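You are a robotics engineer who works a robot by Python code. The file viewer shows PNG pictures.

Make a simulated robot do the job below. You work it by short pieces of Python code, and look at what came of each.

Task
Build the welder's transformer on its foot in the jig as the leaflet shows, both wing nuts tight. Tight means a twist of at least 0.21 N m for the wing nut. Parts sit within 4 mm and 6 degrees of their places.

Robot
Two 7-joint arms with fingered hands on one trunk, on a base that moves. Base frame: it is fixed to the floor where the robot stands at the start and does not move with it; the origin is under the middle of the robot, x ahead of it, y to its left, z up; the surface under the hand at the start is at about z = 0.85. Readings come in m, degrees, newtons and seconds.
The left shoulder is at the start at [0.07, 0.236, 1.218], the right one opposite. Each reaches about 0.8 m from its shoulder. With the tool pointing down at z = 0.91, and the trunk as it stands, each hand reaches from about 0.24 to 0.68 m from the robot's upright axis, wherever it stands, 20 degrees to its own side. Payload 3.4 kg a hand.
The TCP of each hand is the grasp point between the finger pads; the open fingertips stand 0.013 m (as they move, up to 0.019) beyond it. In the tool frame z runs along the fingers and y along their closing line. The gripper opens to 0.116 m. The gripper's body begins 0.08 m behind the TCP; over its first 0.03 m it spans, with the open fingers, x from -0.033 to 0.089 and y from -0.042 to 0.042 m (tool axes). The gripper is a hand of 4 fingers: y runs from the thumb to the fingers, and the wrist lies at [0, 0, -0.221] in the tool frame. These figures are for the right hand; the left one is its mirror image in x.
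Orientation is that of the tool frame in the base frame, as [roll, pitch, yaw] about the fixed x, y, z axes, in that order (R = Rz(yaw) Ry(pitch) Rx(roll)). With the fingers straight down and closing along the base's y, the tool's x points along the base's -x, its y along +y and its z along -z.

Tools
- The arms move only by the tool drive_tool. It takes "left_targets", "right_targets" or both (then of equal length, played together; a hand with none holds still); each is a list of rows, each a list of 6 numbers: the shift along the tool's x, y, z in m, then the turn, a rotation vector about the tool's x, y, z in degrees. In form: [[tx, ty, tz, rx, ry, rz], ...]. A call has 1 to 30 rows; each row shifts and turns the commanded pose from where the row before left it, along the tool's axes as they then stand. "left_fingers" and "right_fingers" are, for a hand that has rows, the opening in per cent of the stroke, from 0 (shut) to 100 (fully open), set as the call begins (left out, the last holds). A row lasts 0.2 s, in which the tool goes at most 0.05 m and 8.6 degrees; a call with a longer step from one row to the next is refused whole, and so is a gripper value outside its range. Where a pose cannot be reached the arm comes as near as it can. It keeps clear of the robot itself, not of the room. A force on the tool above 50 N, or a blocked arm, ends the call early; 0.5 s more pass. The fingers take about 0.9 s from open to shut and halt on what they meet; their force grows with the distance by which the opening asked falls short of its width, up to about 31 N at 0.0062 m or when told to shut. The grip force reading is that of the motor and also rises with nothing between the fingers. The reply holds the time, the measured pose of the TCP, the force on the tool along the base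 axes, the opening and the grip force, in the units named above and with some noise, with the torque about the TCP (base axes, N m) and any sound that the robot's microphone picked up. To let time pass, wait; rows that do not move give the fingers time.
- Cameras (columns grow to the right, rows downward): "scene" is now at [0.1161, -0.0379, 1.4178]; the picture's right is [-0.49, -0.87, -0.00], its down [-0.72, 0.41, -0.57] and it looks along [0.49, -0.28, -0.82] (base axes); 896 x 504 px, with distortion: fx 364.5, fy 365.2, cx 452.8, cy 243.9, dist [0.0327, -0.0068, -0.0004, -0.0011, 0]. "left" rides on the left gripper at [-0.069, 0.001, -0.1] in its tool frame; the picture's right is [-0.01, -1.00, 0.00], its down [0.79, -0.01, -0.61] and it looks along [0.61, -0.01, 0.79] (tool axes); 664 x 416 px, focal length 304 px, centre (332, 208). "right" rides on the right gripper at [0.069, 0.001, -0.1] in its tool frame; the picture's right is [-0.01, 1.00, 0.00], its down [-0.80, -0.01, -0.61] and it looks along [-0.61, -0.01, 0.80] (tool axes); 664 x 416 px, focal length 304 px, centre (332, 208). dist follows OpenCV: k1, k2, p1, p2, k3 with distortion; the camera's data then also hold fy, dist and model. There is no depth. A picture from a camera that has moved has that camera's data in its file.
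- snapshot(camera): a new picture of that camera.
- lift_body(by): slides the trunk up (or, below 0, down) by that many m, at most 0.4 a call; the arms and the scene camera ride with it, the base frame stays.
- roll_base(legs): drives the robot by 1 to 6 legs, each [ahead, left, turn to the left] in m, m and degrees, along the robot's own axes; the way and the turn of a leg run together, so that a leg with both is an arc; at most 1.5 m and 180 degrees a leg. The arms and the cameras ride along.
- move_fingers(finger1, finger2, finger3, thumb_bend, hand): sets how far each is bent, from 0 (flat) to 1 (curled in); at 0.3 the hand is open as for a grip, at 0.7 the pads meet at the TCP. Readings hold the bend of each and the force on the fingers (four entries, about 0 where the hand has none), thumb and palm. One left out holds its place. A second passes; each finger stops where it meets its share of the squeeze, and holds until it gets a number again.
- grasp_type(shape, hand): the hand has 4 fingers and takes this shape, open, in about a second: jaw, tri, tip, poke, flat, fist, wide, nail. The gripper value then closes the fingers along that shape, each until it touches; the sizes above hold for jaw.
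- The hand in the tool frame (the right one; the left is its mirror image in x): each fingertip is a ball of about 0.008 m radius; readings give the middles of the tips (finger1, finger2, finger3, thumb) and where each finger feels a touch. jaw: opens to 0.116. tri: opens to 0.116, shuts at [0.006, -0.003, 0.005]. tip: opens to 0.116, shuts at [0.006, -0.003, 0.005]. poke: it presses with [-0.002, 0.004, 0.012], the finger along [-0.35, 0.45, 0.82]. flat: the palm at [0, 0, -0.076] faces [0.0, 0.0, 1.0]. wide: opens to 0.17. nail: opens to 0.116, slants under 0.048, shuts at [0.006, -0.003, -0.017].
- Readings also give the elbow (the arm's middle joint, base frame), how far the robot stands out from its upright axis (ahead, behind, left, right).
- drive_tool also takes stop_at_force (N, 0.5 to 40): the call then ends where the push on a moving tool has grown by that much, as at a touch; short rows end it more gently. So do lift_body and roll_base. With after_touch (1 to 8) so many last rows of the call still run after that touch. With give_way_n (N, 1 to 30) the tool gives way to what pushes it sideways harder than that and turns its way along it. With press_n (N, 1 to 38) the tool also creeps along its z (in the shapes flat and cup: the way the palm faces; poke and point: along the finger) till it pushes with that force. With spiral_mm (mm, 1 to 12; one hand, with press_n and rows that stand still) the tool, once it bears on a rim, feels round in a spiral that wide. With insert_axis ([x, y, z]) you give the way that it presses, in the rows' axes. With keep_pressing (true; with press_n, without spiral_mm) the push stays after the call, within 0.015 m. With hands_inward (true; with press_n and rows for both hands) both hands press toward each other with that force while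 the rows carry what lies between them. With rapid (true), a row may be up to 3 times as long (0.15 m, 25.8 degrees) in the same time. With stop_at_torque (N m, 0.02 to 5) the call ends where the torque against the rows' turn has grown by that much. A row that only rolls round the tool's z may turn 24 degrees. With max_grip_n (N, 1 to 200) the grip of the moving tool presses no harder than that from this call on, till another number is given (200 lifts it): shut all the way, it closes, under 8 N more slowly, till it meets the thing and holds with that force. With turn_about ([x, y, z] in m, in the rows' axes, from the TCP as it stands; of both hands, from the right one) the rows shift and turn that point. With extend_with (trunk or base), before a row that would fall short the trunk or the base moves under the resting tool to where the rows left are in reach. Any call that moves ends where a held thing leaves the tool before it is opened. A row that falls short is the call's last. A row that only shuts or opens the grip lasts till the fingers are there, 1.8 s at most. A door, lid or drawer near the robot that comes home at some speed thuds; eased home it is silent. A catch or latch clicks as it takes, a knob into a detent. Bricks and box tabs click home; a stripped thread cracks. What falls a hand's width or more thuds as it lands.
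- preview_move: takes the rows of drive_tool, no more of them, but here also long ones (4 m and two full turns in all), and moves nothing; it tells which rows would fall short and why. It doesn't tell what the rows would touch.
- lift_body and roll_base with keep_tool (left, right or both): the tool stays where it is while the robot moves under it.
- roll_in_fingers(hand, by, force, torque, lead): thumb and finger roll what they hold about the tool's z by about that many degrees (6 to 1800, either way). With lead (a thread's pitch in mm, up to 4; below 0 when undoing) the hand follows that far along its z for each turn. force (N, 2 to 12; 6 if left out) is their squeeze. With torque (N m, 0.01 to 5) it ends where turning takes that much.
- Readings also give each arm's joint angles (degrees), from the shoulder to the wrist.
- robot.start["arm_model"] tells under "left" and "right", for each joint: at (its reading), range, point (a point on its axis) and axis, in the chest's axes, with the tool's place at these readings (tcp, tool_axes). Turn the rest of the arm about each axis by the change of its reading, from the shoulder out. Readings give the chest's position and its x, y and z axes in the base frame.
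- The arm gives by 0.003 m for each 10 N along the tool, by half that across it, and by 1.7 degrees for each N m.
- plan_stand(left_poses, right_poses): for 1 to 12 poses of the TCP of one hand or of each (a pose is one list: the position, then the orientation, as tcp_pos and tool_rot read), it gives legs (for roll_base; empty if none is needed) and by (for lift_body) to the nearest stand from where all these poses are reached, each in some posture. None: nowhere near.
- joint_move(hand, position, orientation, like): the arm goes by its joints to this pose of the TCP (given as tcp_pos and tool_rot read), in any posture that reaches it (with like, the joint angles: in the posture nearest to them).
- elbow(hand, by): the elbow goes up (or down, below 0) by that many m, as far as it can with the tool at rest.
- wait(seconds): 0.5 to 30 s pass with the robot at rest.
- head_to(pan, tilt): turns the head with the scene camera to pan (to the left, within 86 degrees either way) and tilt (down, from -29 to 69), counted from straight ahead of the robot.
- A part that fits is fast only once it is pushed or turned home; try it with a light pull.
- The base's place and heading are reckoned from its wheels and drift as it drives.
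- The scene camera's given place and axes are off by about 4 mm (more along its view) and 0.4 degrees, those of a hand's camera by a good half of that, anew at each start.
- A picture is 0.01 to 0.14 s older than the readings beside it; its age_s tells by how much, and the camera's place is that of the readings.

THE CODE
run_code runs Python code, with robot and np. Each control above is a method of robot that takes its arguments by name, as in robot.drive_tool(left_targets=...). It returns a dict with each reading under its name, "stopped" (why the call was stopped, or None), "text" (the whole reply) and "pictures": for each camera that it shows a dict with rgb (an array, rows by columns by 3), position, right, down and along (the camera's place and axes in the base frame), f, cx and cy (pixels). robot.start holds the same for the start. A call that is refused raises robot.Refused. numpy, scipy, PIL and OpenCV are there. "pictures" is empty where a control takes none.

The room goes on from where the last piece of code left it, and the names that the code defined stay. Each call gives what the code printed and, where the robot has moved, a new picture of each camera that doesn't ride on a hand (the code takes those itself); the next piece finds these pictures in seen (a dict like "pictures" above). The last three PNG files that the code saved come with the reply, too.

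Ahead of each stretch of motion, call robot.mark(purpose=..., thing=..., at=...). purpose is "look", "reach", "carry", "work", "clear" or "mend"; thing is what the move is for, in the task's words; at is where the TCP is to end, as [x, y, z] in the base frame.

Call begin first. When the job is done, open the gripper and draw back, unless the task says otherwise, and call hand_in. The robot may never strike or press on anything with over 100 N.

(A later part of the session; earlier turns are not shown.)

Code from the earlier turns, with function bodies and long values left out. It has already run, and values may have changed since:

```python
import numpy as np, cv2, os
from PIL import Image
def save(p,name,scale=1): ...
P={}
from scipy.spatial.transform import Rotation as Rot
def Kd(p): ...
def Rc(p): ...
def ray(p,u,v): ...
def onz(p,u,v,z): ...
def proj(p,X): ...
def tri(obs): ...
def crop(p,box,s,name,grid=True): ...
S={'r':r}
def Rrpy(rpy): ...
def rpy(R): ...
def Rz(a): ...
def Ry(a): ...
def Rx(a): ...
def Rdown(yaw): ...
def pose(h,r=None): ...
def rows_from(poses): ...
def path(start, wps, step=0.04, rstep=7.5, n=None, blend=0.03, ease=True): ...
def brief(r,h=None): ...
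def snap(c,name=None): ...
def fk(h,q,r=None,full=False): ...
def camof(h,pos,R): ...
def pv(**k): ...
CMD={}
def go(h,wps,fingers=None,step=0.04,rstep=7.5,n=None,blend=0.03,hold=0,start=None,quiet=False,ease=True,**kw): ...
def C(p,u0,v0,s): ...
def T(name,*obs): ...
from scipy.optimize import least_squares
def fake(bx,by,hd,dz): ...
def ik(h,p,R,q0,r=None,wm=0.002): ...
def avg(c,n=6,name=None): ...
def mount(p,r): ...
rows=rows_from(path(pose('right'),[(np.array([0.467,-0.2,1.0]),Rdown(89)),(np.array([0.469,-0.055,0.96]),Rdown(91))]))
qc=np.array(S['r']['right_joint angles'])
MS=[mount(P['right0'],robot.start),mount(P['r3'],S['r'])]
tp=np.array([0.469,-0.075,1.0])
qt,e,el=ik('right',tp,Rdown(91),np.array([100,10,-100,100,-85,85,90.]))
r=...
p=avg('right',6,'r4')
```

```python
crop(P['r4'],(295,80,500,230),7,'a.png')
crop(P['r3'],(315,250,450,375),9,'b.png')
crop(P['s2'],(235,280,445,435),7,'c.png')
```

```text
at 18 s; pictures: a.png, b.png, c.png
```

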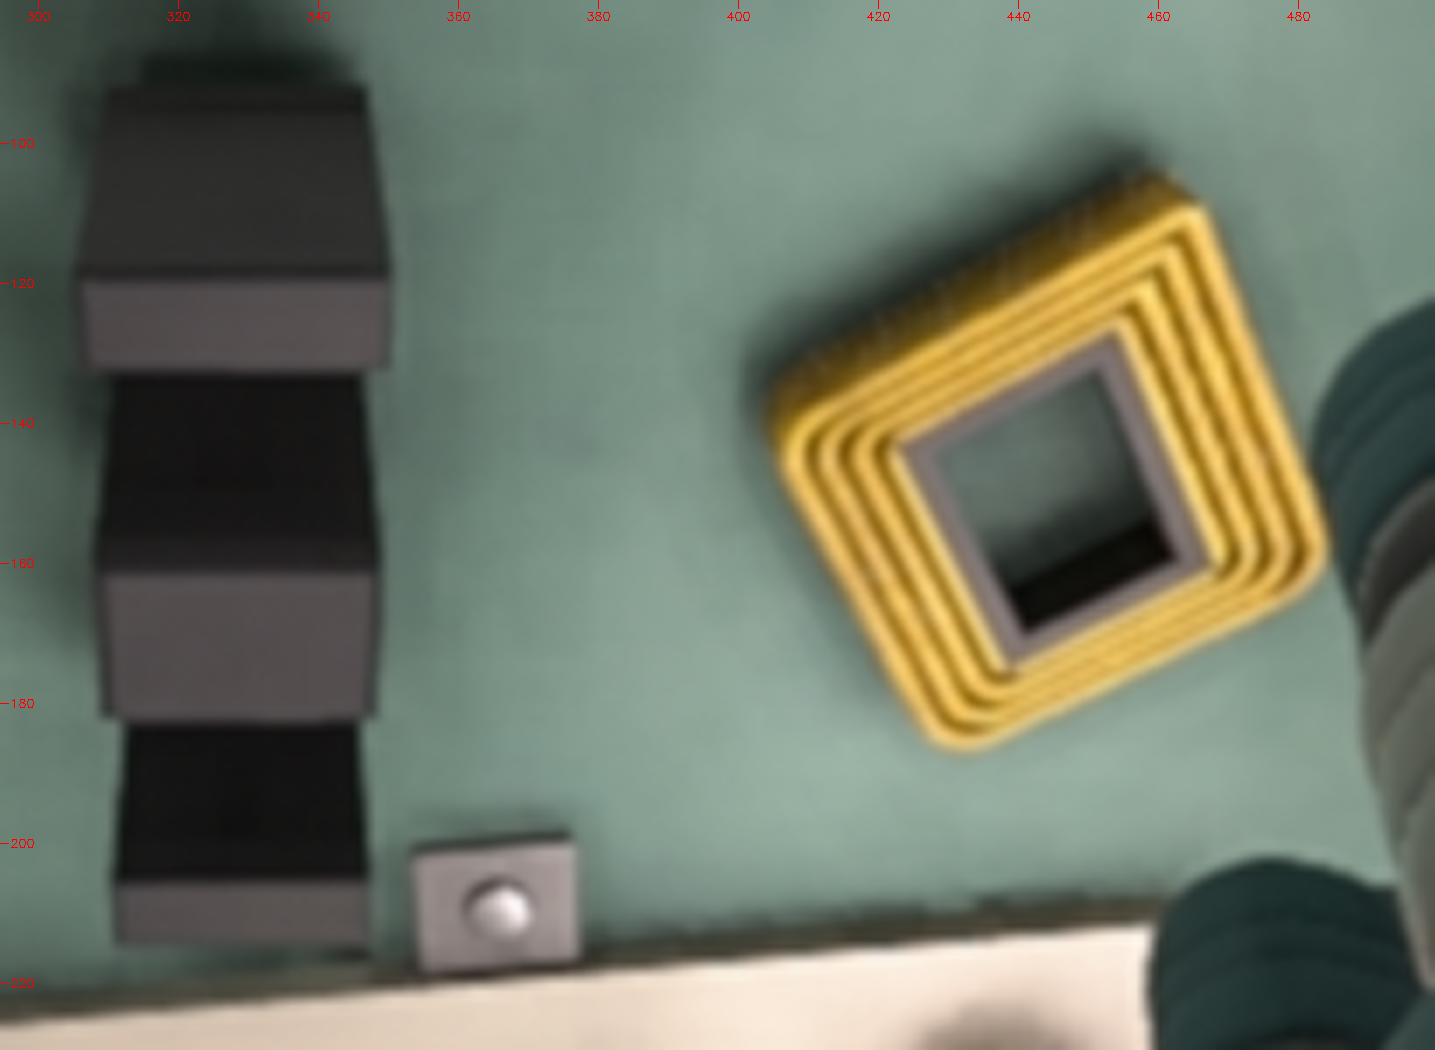

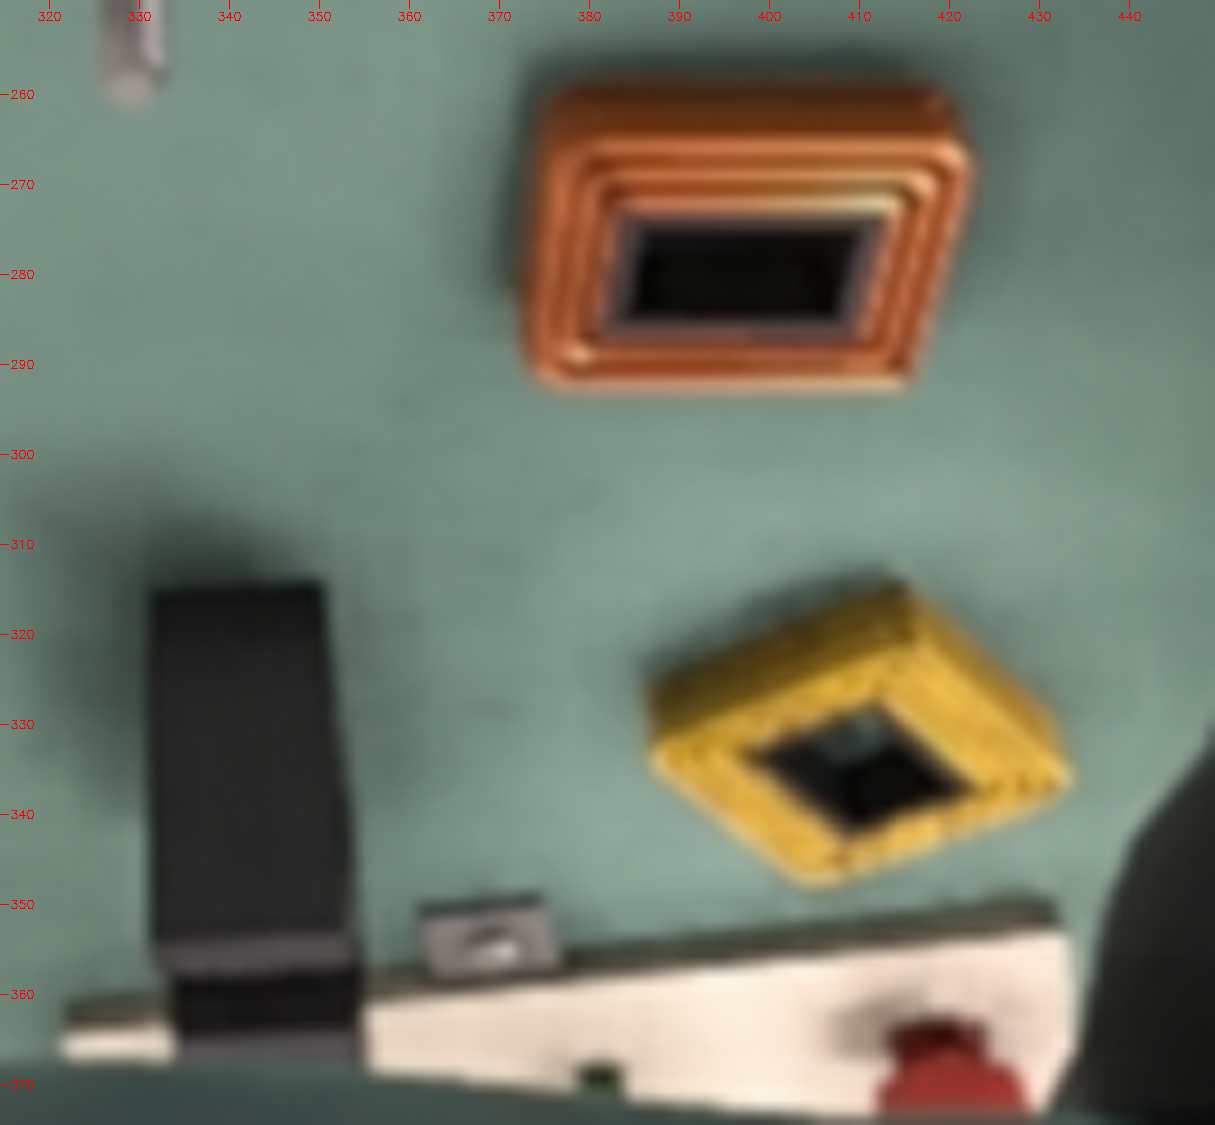

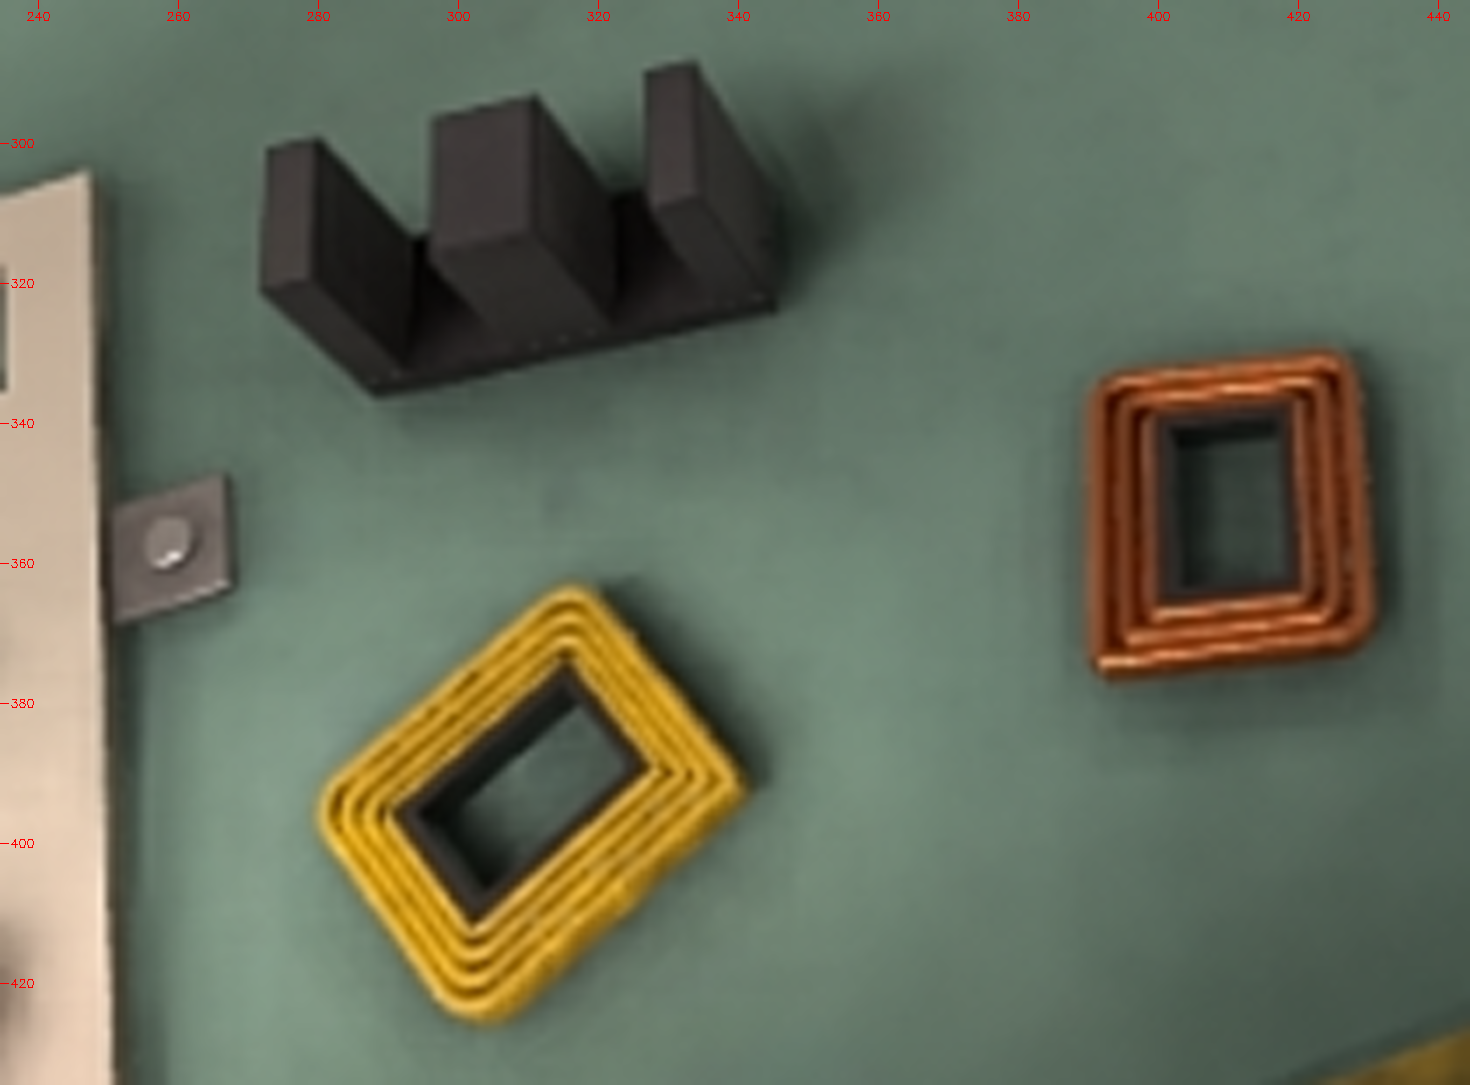

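```python
def adj(p,d):
    q=dict(p);R=Rc(p); U,_,Vt=np.linalg.svd(R);R=U@Vt
    q['position']=np.array(p['position'])+R@d[:3]
    R=R@Rot.from_rotvec(d[3:6]).as_matrix(); q['right'],q['down'],q['along']=R.T
    return q
def W(x,y,z,yaw,loc): # loc=(v toward far, u toward left, h)
    return np.array([x,y,z])+Rz(yaw)@np.array(loc,float)
PAR=dict(jx=.467,jy=-.341,jz=.872,jyaw=6.5,A=.076,B=.042,a=.026,b=.026,s=.045,hs=.078,c=.097,hb=-.015,
 ex=.469,ey=-.03,ez=.85,eyaw=.7,EL=.039,ET=.0147,EH=.056,EM=.0098,EI=.0295,
 yx=.368,yy=-.023,yz=.863,yyaw=-56,SL=.0185,SW=.0135,cx=.392,cy=-.156,cyaw=-6)
for i in range(6): PAR['dr%d'%i]=0.;PAR['ds%d'%i]=0.
def J(kind,sv,su):
    def f(q):
        l={'o':(sv*q['B'],su*q['A'],0),'s':(sv*q['B'],su*(q['A']-q['a']),0),'e':(sv*(q['B']-q['b']),su*q['A'],0),'stud':(0,su*q['s'],q['hs']),'bolt':(0,su*q['c'],q['hb'])}[kind]
        return W(q['jx'],q['jy'],q['jz'],q['jyaw'],l)
    return f
def E_(sv,su,k,top=1): return lambda q:W(q['ex'],q['ey'],q['ez'],q['eyaw'],(sv*q['ET'],su*q[k],top*q['EH']))
def Y_(sv,su): return lambda q:W(q['yx'],q['yy'],q['yz'],q['yyaw'],(sv*q['SL'],su*q['SW'],0))
def C_(sv,su): return lambda q:W(q['cx'],q['cy'],q['yz'],q['cyaw'],(sv*q['SL'],su*q['SW'],0))
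OBS=[]
def add(v,u0,v0,s,lst):
    for f,x,y in lst: OBS.append((v,f,u0+x/s,v0+y/s))
add('r3',220,5,5,[(J('o',-1,-1),670,225),(J('e',-1,-1),475,272),(J('s',-1,-1),703,430),(J('o',1,-1),82,372),(J('e',1,-1),267,328),(J('s',1,-1),156,555),(J('o',-1,1),803,1058),(J('s',-1,1),783,945),(J('e',-1,1),665,1084),(J('o',1,1),380,1132),(J('s',1,1),339,1023),(J('e',1,1),512,1108),(J('stud',0,1),549,1273),(J('stud',0,-1),376,752),(J('bolt',0,-1),338,137),(J('bolt',0,1),605,1115)])
add('r2',425,55,7,[(J('o',-1,-1),356,320),(J('s',-1,-1),560,300),(J('e',-1,-1),326,515),(J('o',1,-1),275,850),(J('e',1,-1),295,696),(J('o',-1,1),1503,178),(J('s',-1,1),1286,201),(J('e',-1,1),1415,381),(J('o',1,1),1247,742),(J('s',1,1),1064,762),(J('stud',0,1),1565,762),(J('bolt',0,-1),160,583),(J('bolt',0,1),1430,428)])
add('s2',445,225,9,[(J('o',1,1),181,364),(J('s',1,1),334,316),(J('e',1,1),244,500),(J('o',-1,1),367,825),(J('s',-1,1),543,766),(J('e',-1,1),311,670),(J('o',-1,-1),1252,537),(J('s',-1,-1),1105,587),(J('e',-1,-1),1164,394),(J('o',1,-1),996,116),(J('s',1,-1),848,164),(J('stud',0,1),511,268),(J('stud',0,-1),1061,102),(J('bolt',0,1),162,657),(J('bolt',0,-1),1195,326)])
add('r4',295,80,7,[(E_(1,-1,'EL'),77,277),(E_(-1,-1,'EL'),392,275),(E_(1,-1,'EI'),82,372),(E_(-1,-1,'EI'),390,370),(E_(1,-1,'EM'),96,570),(E_(-1,-1,'EM'),380,568),(E_(1,1,'EM'),101,718),(E_(-1,1,'EM'),377,716),(E_(1,1,'EI'),113,880),(E_(-1,1,'EI'),370,878),(E_(1,1,'EL'),115,946),(E_(-1,1,'EL'),370,943),(E_(1,-1,'EL',0),108,87),(E_(-1,-1,'EL',0),367,86),(Y_(1,1),897,446),(Y_(1,-1),1116,328),(Y_(-1,-1),1214,568),(Y_(-1,1),1008,672)])
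add('r3',315,250,9,[(E_(1,-1,'EL',0),149,590),(E_(-1,-1,'EL',0),326,580),(E_(1,-1,'EL'),150,940),(E_(-1,-1,'EL'),357,932),(Y_(1,1),741,757),(Y_(1,-1),876,699),(Y_(-1,-1),977,789),(Y_(-1,1),851,841),(C_(1,-1),615,215),(C_(-1,-1),890,215),(C_(-1,1),858,337),(C_(1,1),603,340)])
add('s2',235,280,7,[(E_(1,1,'EL'),266,148),(E_(1,1,'EI'),319,137),(E_(-1,1,'EL'),260,292),(E_(-1,1,'EI'),311,280),(E_(1,1,'EM'),432,118),(E_(1,-1,'EM'),537,93),(E_(-1,1,'EM'),431,252),(E_(-1,-1,'EM'),530,232),(E_(1,-1,'EI'),645,71),(E_(1,-1,'EL'),697,61),(E_(-1,-1,'EI'),646,207),(E_(-1,-1,'EL'),700,195),(E_(-1,1,'EL',0),375,398),(E_(-1,-1,'EL',0),778,311),(Y_(1,1),566,662),(Y_(1,-1),652,768),(Y_(-1,-1),474,923),(Y_(-1,1),391,812),(C_(1,1),1152,414),(C_(1,-1),1297,404),(C_(-1,-1),1307,592),(C_(-1,1),1155,605)])
def cams(q):
    dr=np.array([q['dr%d'%i] for i in range(6)]);ds=np.array([q['ds%d'%i] for i in range(6)])
    return dr,ds
def bundle(verbose=True,extra=None):
    keys=list(PAR); views=sorted(set(o[0] for o in OBS))
    sc=np.array([1. if 'yaw' in k else .003 for k in keys]+[.001]*(6*len(views)))
    def res(x):
        q=dict(zip(keys,x[:len(keys)]));dr,ds=cams(q);dv=x[len(keys):].reshape(-1,6)
        cs={v:adj(adj(P[v],dv[i]),dr if v[0]=='r' else ds) for i,v in enumerate(views)}
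        out=[]
        for v in views:
            oo=[o for o in OBS if o[0]==v]
            out.append(((proj(cs[v],[o[1](q) for o in oo])-np.array([o[2:4] for o in oo]))/.4).ravel())
        out+=[dr[:3]/.002,dr[3:]/.004,ds[:3]/.004,ds[3:]/.007,(dv[:,:3]/.0003).ravel(),(dv[:,3:]/.001).ravel()]
        if extra: out.append(extra(q))
        return np.concatenate(out)
    x0=np.r_[[PAR[k] for k in keys],np.zeros(6*len(views))]
    s=least_squares(res,x0,x_scale=sc,loss='soft_l1')
    sd=np.sqrt(np.diag(np.linalg.pinv(s.jac.T@s.jac)))
    for k,v in zip(keys,s.x): PAR[k]=v
    if verbose:
        print(' '.join('%s=%.4f(%.4f)'%(k,v,e) for k,v,e in zip(keys,s.x,sd)))
        print('rms px',np.sqrt(np.mean(s.fun[:2*len(OBS)]**2))*.4,'max',np.abs(s.fun[:2*len(OBS)]).max()*.4)
        print(dict(zip(views,(s.x[len(keys):].reshape(-1,6)*1000).round(1).tolist())))
    return s
s=bundle()
```

```text
jx=0.4694(0.0007) jy=-0.3410(0.0006) jz=0.8717(0.0021) jyaw=6.9225(0.1228) A=0.0777(0.0002) B=0.0445(0.0002) a=0.0287(0.0002) b=0.0286(0.0002) s=0.0451(0.0002) hs=0.0788(0.0004) c=0.0971(0.0003) hb=-0.0144(0.0005) ex=0.4700(0.0009) ey=-0.0304(0.0010) ez=0.8512(0.0023) eyaw=0.8313(0.1787) EL=0.0397(0.0002) ET=0.0146(0.0001) EH=0.0577(0.0005) EM=0.0090(0.0002) EI=0.0303(0.0002) yx=0.3690(0.0008) yy=-0.0238(0.0009) yz=0.8629(0.0022) yyaw=-56.6685(0.3827) SL=0.0184(0.0002) SW=0.0136(0.0001) cx=0.3935(0.0007) cy=-0.1558(0.0008) cyaw=-5.9423(0.7967) dr0=0.0009(0.0008) ds0=-0.0020(0.0018) dr1=0.0008(0.0013) ds1=0.0011(0.0021) dr2=0.0004(0.0016) ds2=-0.0003(0.0018) dr3=-0.0016(0.0018) ds3=0.0012(0.0037) dr4=-0.0005(0.0018) ds4=-0.0037(0.0032) dr5=-0.0024(0.0019) ds5=0.0016(0.0021)
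rms px 0.3304858504835707 max 1.279957483104397
{'r2': [-0.0, 0.0, 0.0, 0.0, -0.2, -0.0], 'r3': [0.1, 0.0, -0.0, -0.3, 0.3, -0.0], 'r4': [-0.0, -0.0, 0.0, 0.2, -0.1, -0.1], 's2': [-0.0, 0.0, -0.0, 0.0, -0.1, 0.0]}
at 18 s; pictures: none, as the robot has not moved
```

```python
def MM():
    return np.mean([m[0] for m in MS],0),Rot.from_matrix([m[1] for m in MS]).mean().as_matrix()
def toolof(p):
    mp,mR=MM(); U,_,Vt=np.linalg.svd(Rc(p)); R=U@Vt@mR.T
    return np.array(p['position'])-R@mp,R
def cal(p):
    if isinstance(p,str): p=P[p]
    dr,ds=cams(PAR); return adj(p,ds if 'dist' in p else dr)
def ypr(R): # yaw of a downward tool, and its lean
    return np.round([np.degrees(np.arctan2(-R[1,0],-R[0,0])),np.degrees(R[0,2]),np.degrees(R[1,2])],2)
def look(name,n=4,show=True):
    p=avg('right',n,name); MS.append(mount(p,S['r'])); t,R=toolof(p)
    if show: print(name,'tool from cam',t.round(4),ypr(R))
    return p
for k in ['r3','r4']: t,R=toolof(P[k]); print(k,t,ypr(R))
def pct(w): return float(np.clip(w/0.116*100,0,100))
CMD['right']=(np.array([0.469,-0.075,1.0]),Rdown(91))
def mv(wps,**k): return go('right',wps,start=CMD['right'],**k)
eg=W(PAR['ex'],PAR['ey'],0,PAR['eyaw'],(0,-0.016,0.897)); Re=Rdown(90+PAR['eyaw'])
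robot.mark(purpose="reach",thing="E core",at=list(map(float,eg)))
r=mv([(eg+[0,0,0.045],Re),(eg,Re)],fingers=pct(0.052),step=0.02,blend=0.015)
p=look('r5'); print(eg,r['right_fingertips']); save(p,'a.png',2)
```

```text
r3 [ 0.4529 -0.3993  1.0096] [84.75  0.05 -0.05]
r4 [ 0.469  -0.0757  0.9999] [90.91 -0.19 -0.22]
t 19.8 stopped None
right pos [0.472, -0.0473, 0.8969] rot [179.9, -0.2, -89.1] F [0.0, -0.1, -0.6] T [0.01, 0.03, 0.01] w 0.0518 gf 0.0 ff [0.0, 0.1, 0.0, 0.1, 0.0, 0.1] q [102.4, -8.3, -107.4, 85.4, -75.5, 72.4, 88.3]
  >> right joints allow a turn about the tool's z of: [90.0, -260.0]
r5 tool from cam [ 0.4716 -0.0466  0.8962] [90.89 -0.09 -0.25]
[ 0.4702 -0.0464  0.897 ] [[0.0192, 0.0331, 0.0043], [-0.0199, 0.0331, 0.0038], [-0.0183, -0.0326, 0.0033], [0.0187, -0.0337, 0.005]]
at 20 s; pictures: scene, a.png
```

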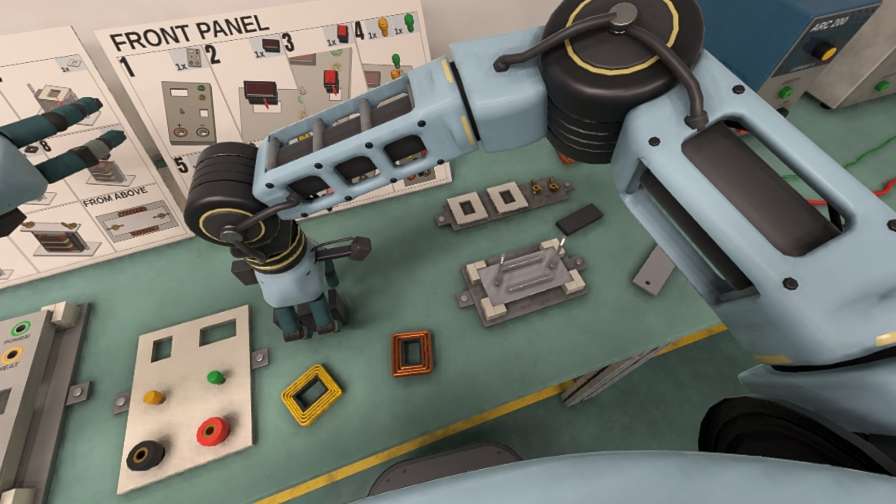

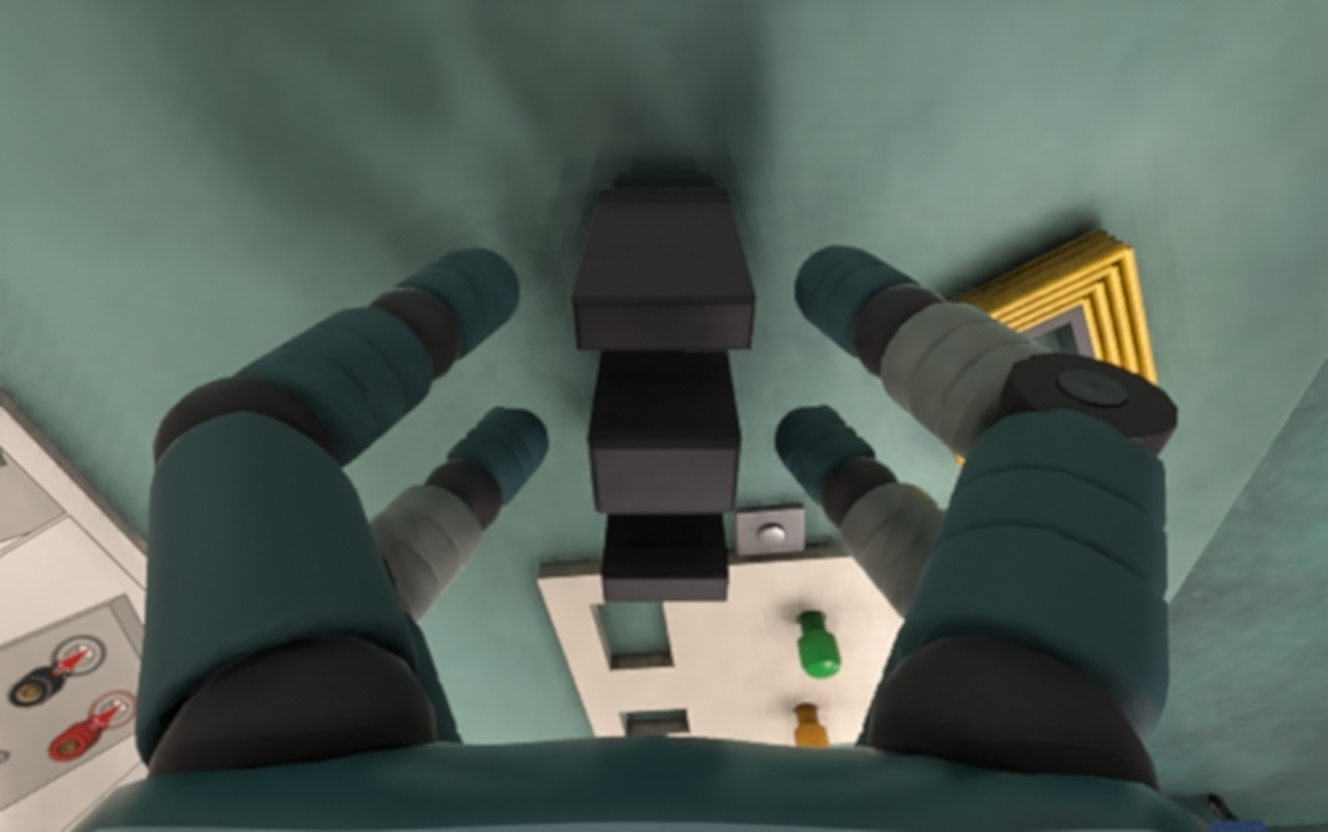

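```python
def overlay(p,segs,box,s,name,pts=(),col=(255,255,0),gamma=1.0):
    u0,v0,u1,v1=box
    im=np.asarray(p['rgb'])[v0:v1,u0:u1].astype(np.uint8)
    if gamma!=1: im=(255*(im/255.)**gamma).astype(np.uint8)
    im=np.ascontiguousarray(cv2.resize(im,None,fx=s,fy=s,interpolation=cv2.INTER_CUBIC))
    def px(X): return ((proj(p,X)-[u0,v0])*s-.5)
    for sg in segs:
        uv=px(sg[:2]); c=sg[2] if len(sg)>2 else col
        if np.abs(uv).max()<1e5: cv2.line(im,tuple((uv[0]*16).astype(int).tolist()),tuple((uv[1]*16).astype(int).tolist()),c,1,cv2.LINE_AA,4)
    for X in pts:
        uv=px(X)[0]; cv2.drawMarker(im,tuple(uv.round().astype(int).tolist()),(255,0,0),cv2.MARKER_CROSS,10,1)
    st=10 if (u1-u0)<=160 else 20
    for u in range((u0//st+1)*st,u1,st):
        x=int((u-u0)*s); cv2.line(im,(x,0),(x,8),(255,0,0),1); cv2.putText(im,str(u),(x-12,20),0,.4,(255,0,0),1)
    for v in range((v0//st+1)*st,v1,st):
        y=int((v-v0)*s); cv2.line(im,(0,y),(8,y),(255,0,0),1); cv2.putText(im,str(v),(10,y+4),0,.4,(255,0,0),1)
    if name: Image.fromarray(im).save(name)
    return im
def rect(v0,v1,u0,u1,h):
    c=[(v0,u0,h),(v1,u0,h),(v1,u1,h),(v0,u1,h)]; return [(c[i],c[(i+1)%4]) for i in range(4)]
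def boxe(v0,v1,u0,u1,h0,h1):
    return rect(v0,v1,u0,u1,h0)+rect(v0,v1,u0,u1,h1)+[((v,u,h0),(v,u,h1)) for v in(v0,v1) for u in(u0,u1)]
def tf(segs,t,R,col=None): return [(t+R@np.array(a,float),t+R@np.array(b,float))+((col,) if col else ()) for a,b in segs]
def Esegs(q):
    T_,L,I,M,H=q['ET'],q['EL'],q['EI'],q['EM'],q['EH']
    return rect(-T_,T_,-L,-I,H)+rect(-T_,T_,I,L,H)+rect(-T_,T_,-M,M,H)+rect(-T_,T_,-L,L,0)+[((v,u,0),(v,u,H)) for v in(-T_,T_) for u in(-L,L)]
def ball(p,c,r,n=24):
    d=c-p['position'];D=np.linalg.norm(d);d=d/D;a=np.cross(d,[0.3,0.5,0.8]);a/=np.linalg.norm(a);b=np.cross(d,a)
    rr=r*D/np.sqrt(D*D-r*r)
    ps=[c+rr*(a*np.cos(t)+b*np.sin(t)) for t in np.linspace(0,2*np.pi,n+1)]
    return [(ps[i],ps[i+1],(255,0,255)) for i in range(n)]
def tipsegs(name,tips=None):
    p=cal(name);t,R=toolof(P[name]); out=[]
    for x in (tips if tips is not None else S['r']['right_fingertips']): out+=ball(p,t+R@np.array(x),.008)
    return out
p=cal('r5')
overlay(p,tf(Esegs(PAR),np.array([PAR['ex'],PAR['ey'],PAR['ez']]),Rz(PAR['eyaw']))+tipsegs('r5'),(210,80,450,310),6,'a.png',gamma=.6)
```

```text
at 20 s; pictures: a.png
```

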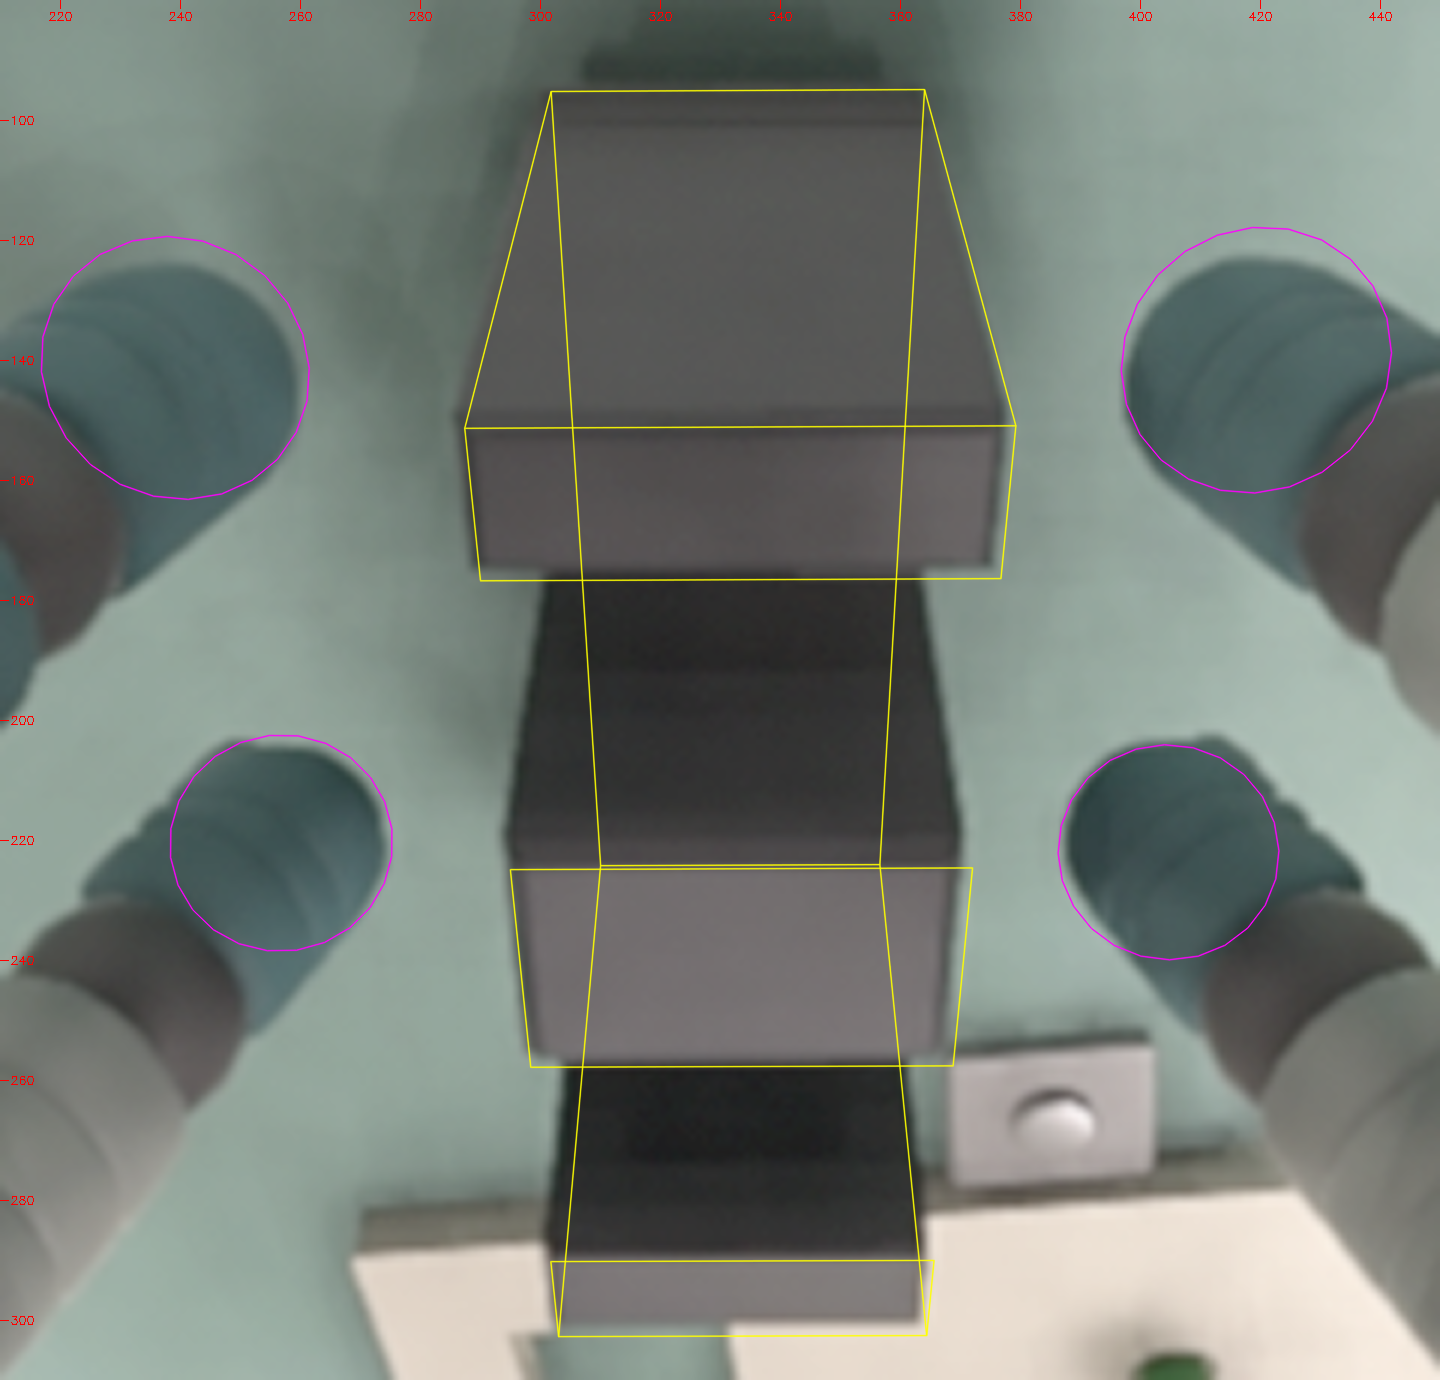

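```python
add('r5',210,80,6,[(E_(1,-1,'EL',0),546,88),(E_(-1,-1,'EL',0),922,87),(E_(1,-1,'EL'),460,421),(E_(-1,-1,'EL'),1003,418),(E_(1,-1,'EI'),473,570),(E_(-1,-1,'EI'),992,567),(E_(1,1,'EI'),546,1254),(E_(-1,1,'EI'),925,1253),(E_(1,1,'EL'),552,1326),(E_(-1,1,'EL'),920,1322)])
s=bundle()
Z6=[0.]*6
def grip(w,n=1,**k):
    r=robot.drive_tool(right_targets=[Z6]*n,right_fingers=pct(w),**k); S['r']=r; brief(r,'right'); return r
r=grip(0.0); print(r['right_fingertips'])
p=look('r6'); save(p,'a.png',2)
```

```text
jx=0.4696(0.0006) jy=-0.3410(0.0006) jz=0.8712(0.0020) jyaw=6.9023(0.1156) A=0.0778(0.0002) B=0.0446(0.0001) a=0.0287(0.0002) b=0.0287(0.0002) s=0.0451(0.0002) hs=0.0790(0.0004) c=0.0972(0.0003) hb=-0.0144(0.0005) ex=0.4705(0.0008) ey=-0.0300(0.0008) ez=0.8503(0.0021) eyaw=0.7742(0.1409) EL=0.0397(0.0002) ET=0.0146(0.0001) EH=0.0578(0.0005) EM=0.0090(0.0002) EI=0.0304(0.0002) yx=0.3693(0.0008) yy=-0.0235(0.0008) yz=0.8621(0.0021) yyaw=-56.7067(0.3805) SL=0.0185(0.0002) SW=0.0136(0.0001) cx=0.3937(0.0007) cy=-0.1556(0.0007) cyaw=-5.9815(0.7873) dr0=0.0009(0.0007) ds0=-0.0021(0.0018) dr1=0.0010(0.0013) ds1=0.0012(0.0021) dr2=0.0005(0.0016) ds2=-0.0002(0.0018) dr3=-0.0009(0.0015) ds3=0.0012(0.0036) dr4=-0.0014(0.0015) ds4=-0.0037(0.0032) dr5=-0.0024(0.0018) ds5=0.0017(0.0019)
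rms px 0.32770140390267155 max 1.3361597192558747
{'r2': [-0.0, 0.0, -0.0, -0.1, -0.2, 0.0], 'r3': [0.1, -0.1, 0.0, 0.1, 0.4, 0.0], 'r4': [-0.2, -0.1, 0.1, 0.2, -0.5, -0.0], 'r5': [0.1, 0.2, -0.1, -0.3, 0.1, -0.1], 's2': [-0.0, 0.0, -0.0, 0.0, -0.1, 0.0]}
t 21.3 stopped None
right pos [0.4719, -0.0473, 0.8966] rot [179.9, -0.2, -89.0] F [0.0, -0.2, 0.6] T [0.05, 0.08, 0.06] w 0.0258 gf 31.2 ff [24.9, 24.4, 22.9, 0.1, 26.0, 0.1] q [102.4, -8.3, -107.5, 85.4, -75.6, 72.4, 88.3]
  >> right joints allow a turn about the tool's z of: [90.0, -260.0]
[[0.0196, 0.0209, 0.0039], [-0.0183, 0.0203, 0.0045], [-0.0198, -0.0189, 0.0044], [0.0191, -0.0187, 0.0044]]
r6 tool from cam [ 0.4716 -0.0466  0.896 ] [90.95 -0.13 -0.2 ]
at 21 s; pictures: scene, a.png
```

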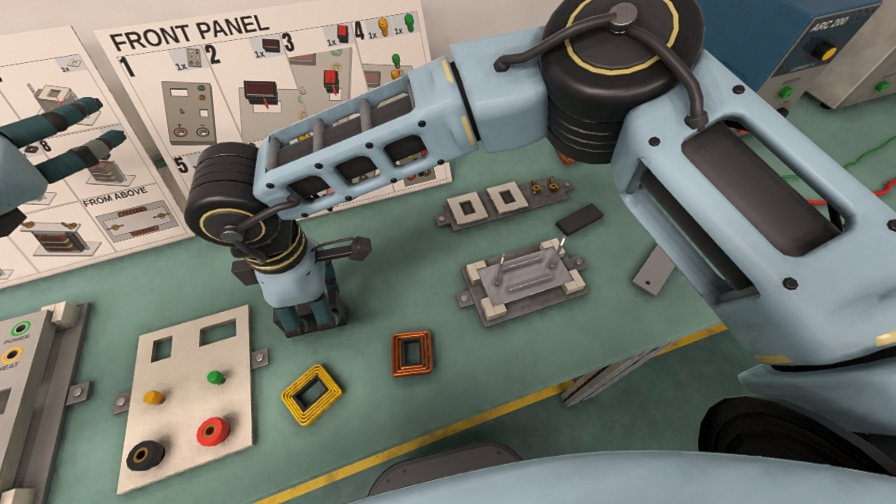

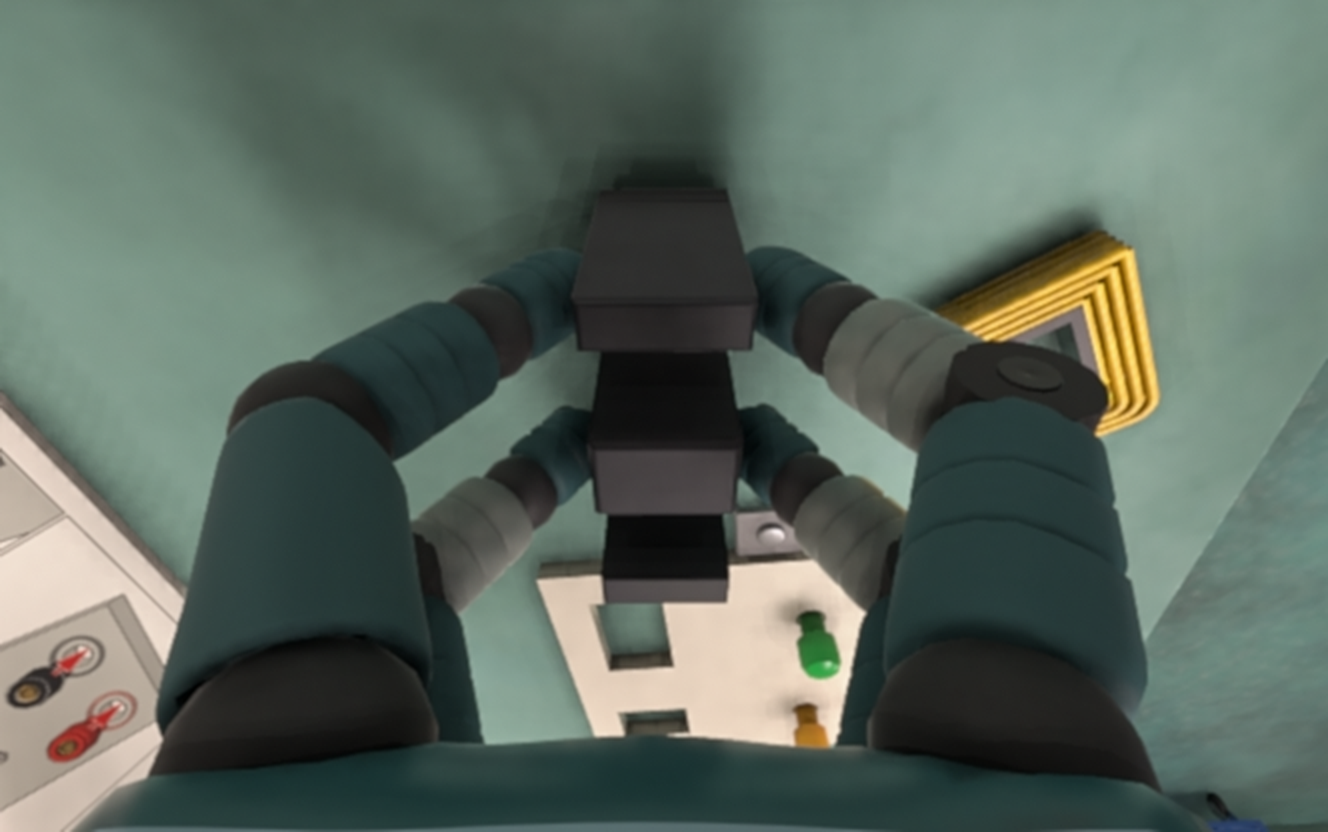

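```python
t,R=toolof(P['r6'])
HELD=(R.T@(np.array([PAR['ex'],PAR['ey'],PAR['ez']])-t),R.T@Rz(PAR['eyaw'])); print(HELD)
def tool_for(pos,yaw,held=None,level=True):
    hp,hR=held or HELD
    R=Rz(yaw)@hR.T
    if level: R=Rdown(ypr(R)[0])
    return np.array(pos,float)-R@hp,R
JX=np.array([PAR['jx'],PAR['jy'],0])
hov=tool_for(JX+[0,0,0.958],PAR['jyaw']); print(hov[0])
c=CMD['right']
wps=[(c[0]+[0,0,0.05],c[1]),(np.array([0.47,-0.15,1.02]),Rdown(93)),(hov[0]+[0,0.01,0.016],hov[1]),hov]
print(pv(right_targets=rows_from(path(c,wps,0.035))))
robot.mark(purpose="carry",thing="E core",at=list(map(float,hov[0]-[0,0,0.087])))
r=mv(wps,step=0.035,hold=2)
p=look('r7'); save(p,'a.png',2)
```

```text
(array([-0.0168,  0.0008,  0.0456]), array([[ 0.003 , -1.    ,  0.0035],
       [-1.    , -0.003 ,  0.0023],
       [-0.0023, -0.0035, -1.    ]]))
[ 0.4724 -0.3576  1.0036]
every row is in reach
t 24.6 stopped None
right pos [0.4725, -0.3597, 1.0032] rot [179.9, -0.2, -83.0] F [-0.8, -0.2, -3.7] T [-0.03, -0.02, 0.01] w 0.026 gf 31.2 ff [28.5, 27.5, 26.5, 0.1, 29.5, 0.0] q [114.9, 59.4, -102.2, 127.6, -74.6, 90.1, 59.5]
  >> right joints allow a turn about the tool's z of: [110.0, -230.0]
r7 tool from cam [ 0.4732 -0.3594  1.0026] [97.04 -0.03 -0.25]
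at 25 s; pictures: scene, a.png
```

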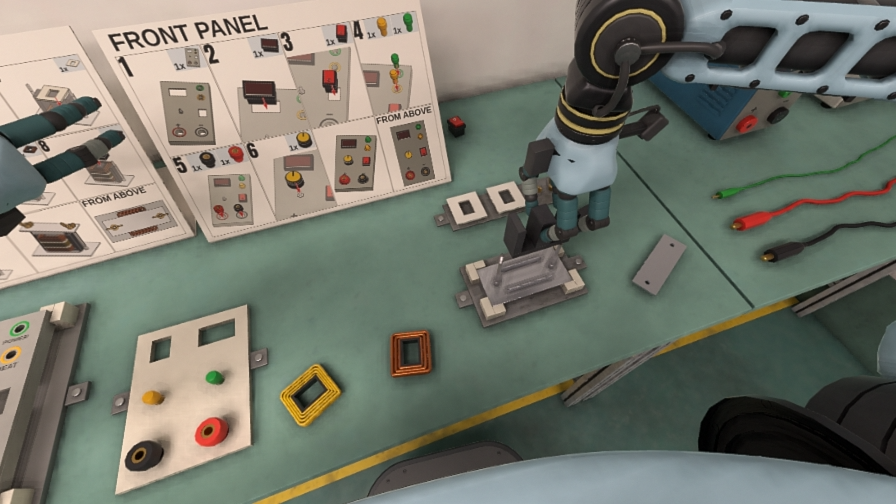

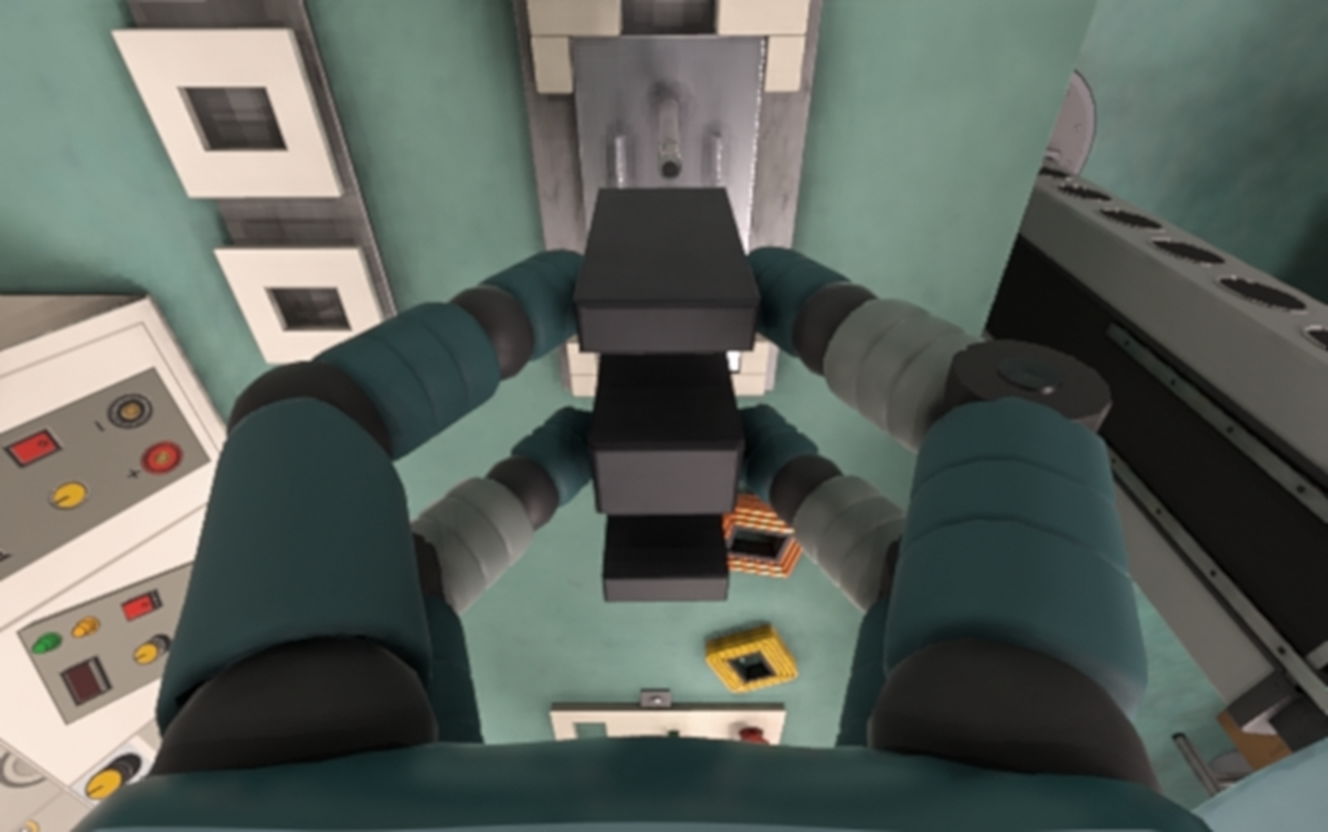

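```python
def Jsegs(q):
    A,B,a,b=q['A'],q['B'],q['a'],q['b'];o=[]
    for sv in(-1,1):
        for su in(-1,1): o+=[((sv*B,su*A,0),(sv*B,su*(A-a),0)),((sv*B,su*A,0),(sv*(B-b),su*A,0))]
    for su in(-1,1): o+=[((0,su*q['s'],0),(0,su*q['s'],q['hs']))]
    return o
def JT(): return np.array([PAR['jx'],PAR['jy'],PAR['jz']]),Rz(PAR['jyaw'])
def heldw(name,held=None):
    t,R=toolof(P[name]);hp,hR=held or HELD; return t+R@hp,R@hR
p=cal('r7')
print(heldw('r7')[0],JT()[0])
rib=[((v,-.034,0.003),(v,.034,0.003)) for v in(-.017,.017)]
overlay(p,tf(Esegs(PAR),*heldw('r7'))+tf(Jsegs(PAR)+rib,*JT(),(0,255,255)),(245,0,425,210),7,'a.png',gamma=.8)
crop(P['r7'],(245,0,425,210),7,'b.png')
crop(P['r7'],(45,0,215,190),7,'c.png')
```

```text
[ 0.4703 -0.343   0.9569] [ 0.4696 -0.341   0.8712]
at 25 s; pictures: a.png, b.png, c.png
```

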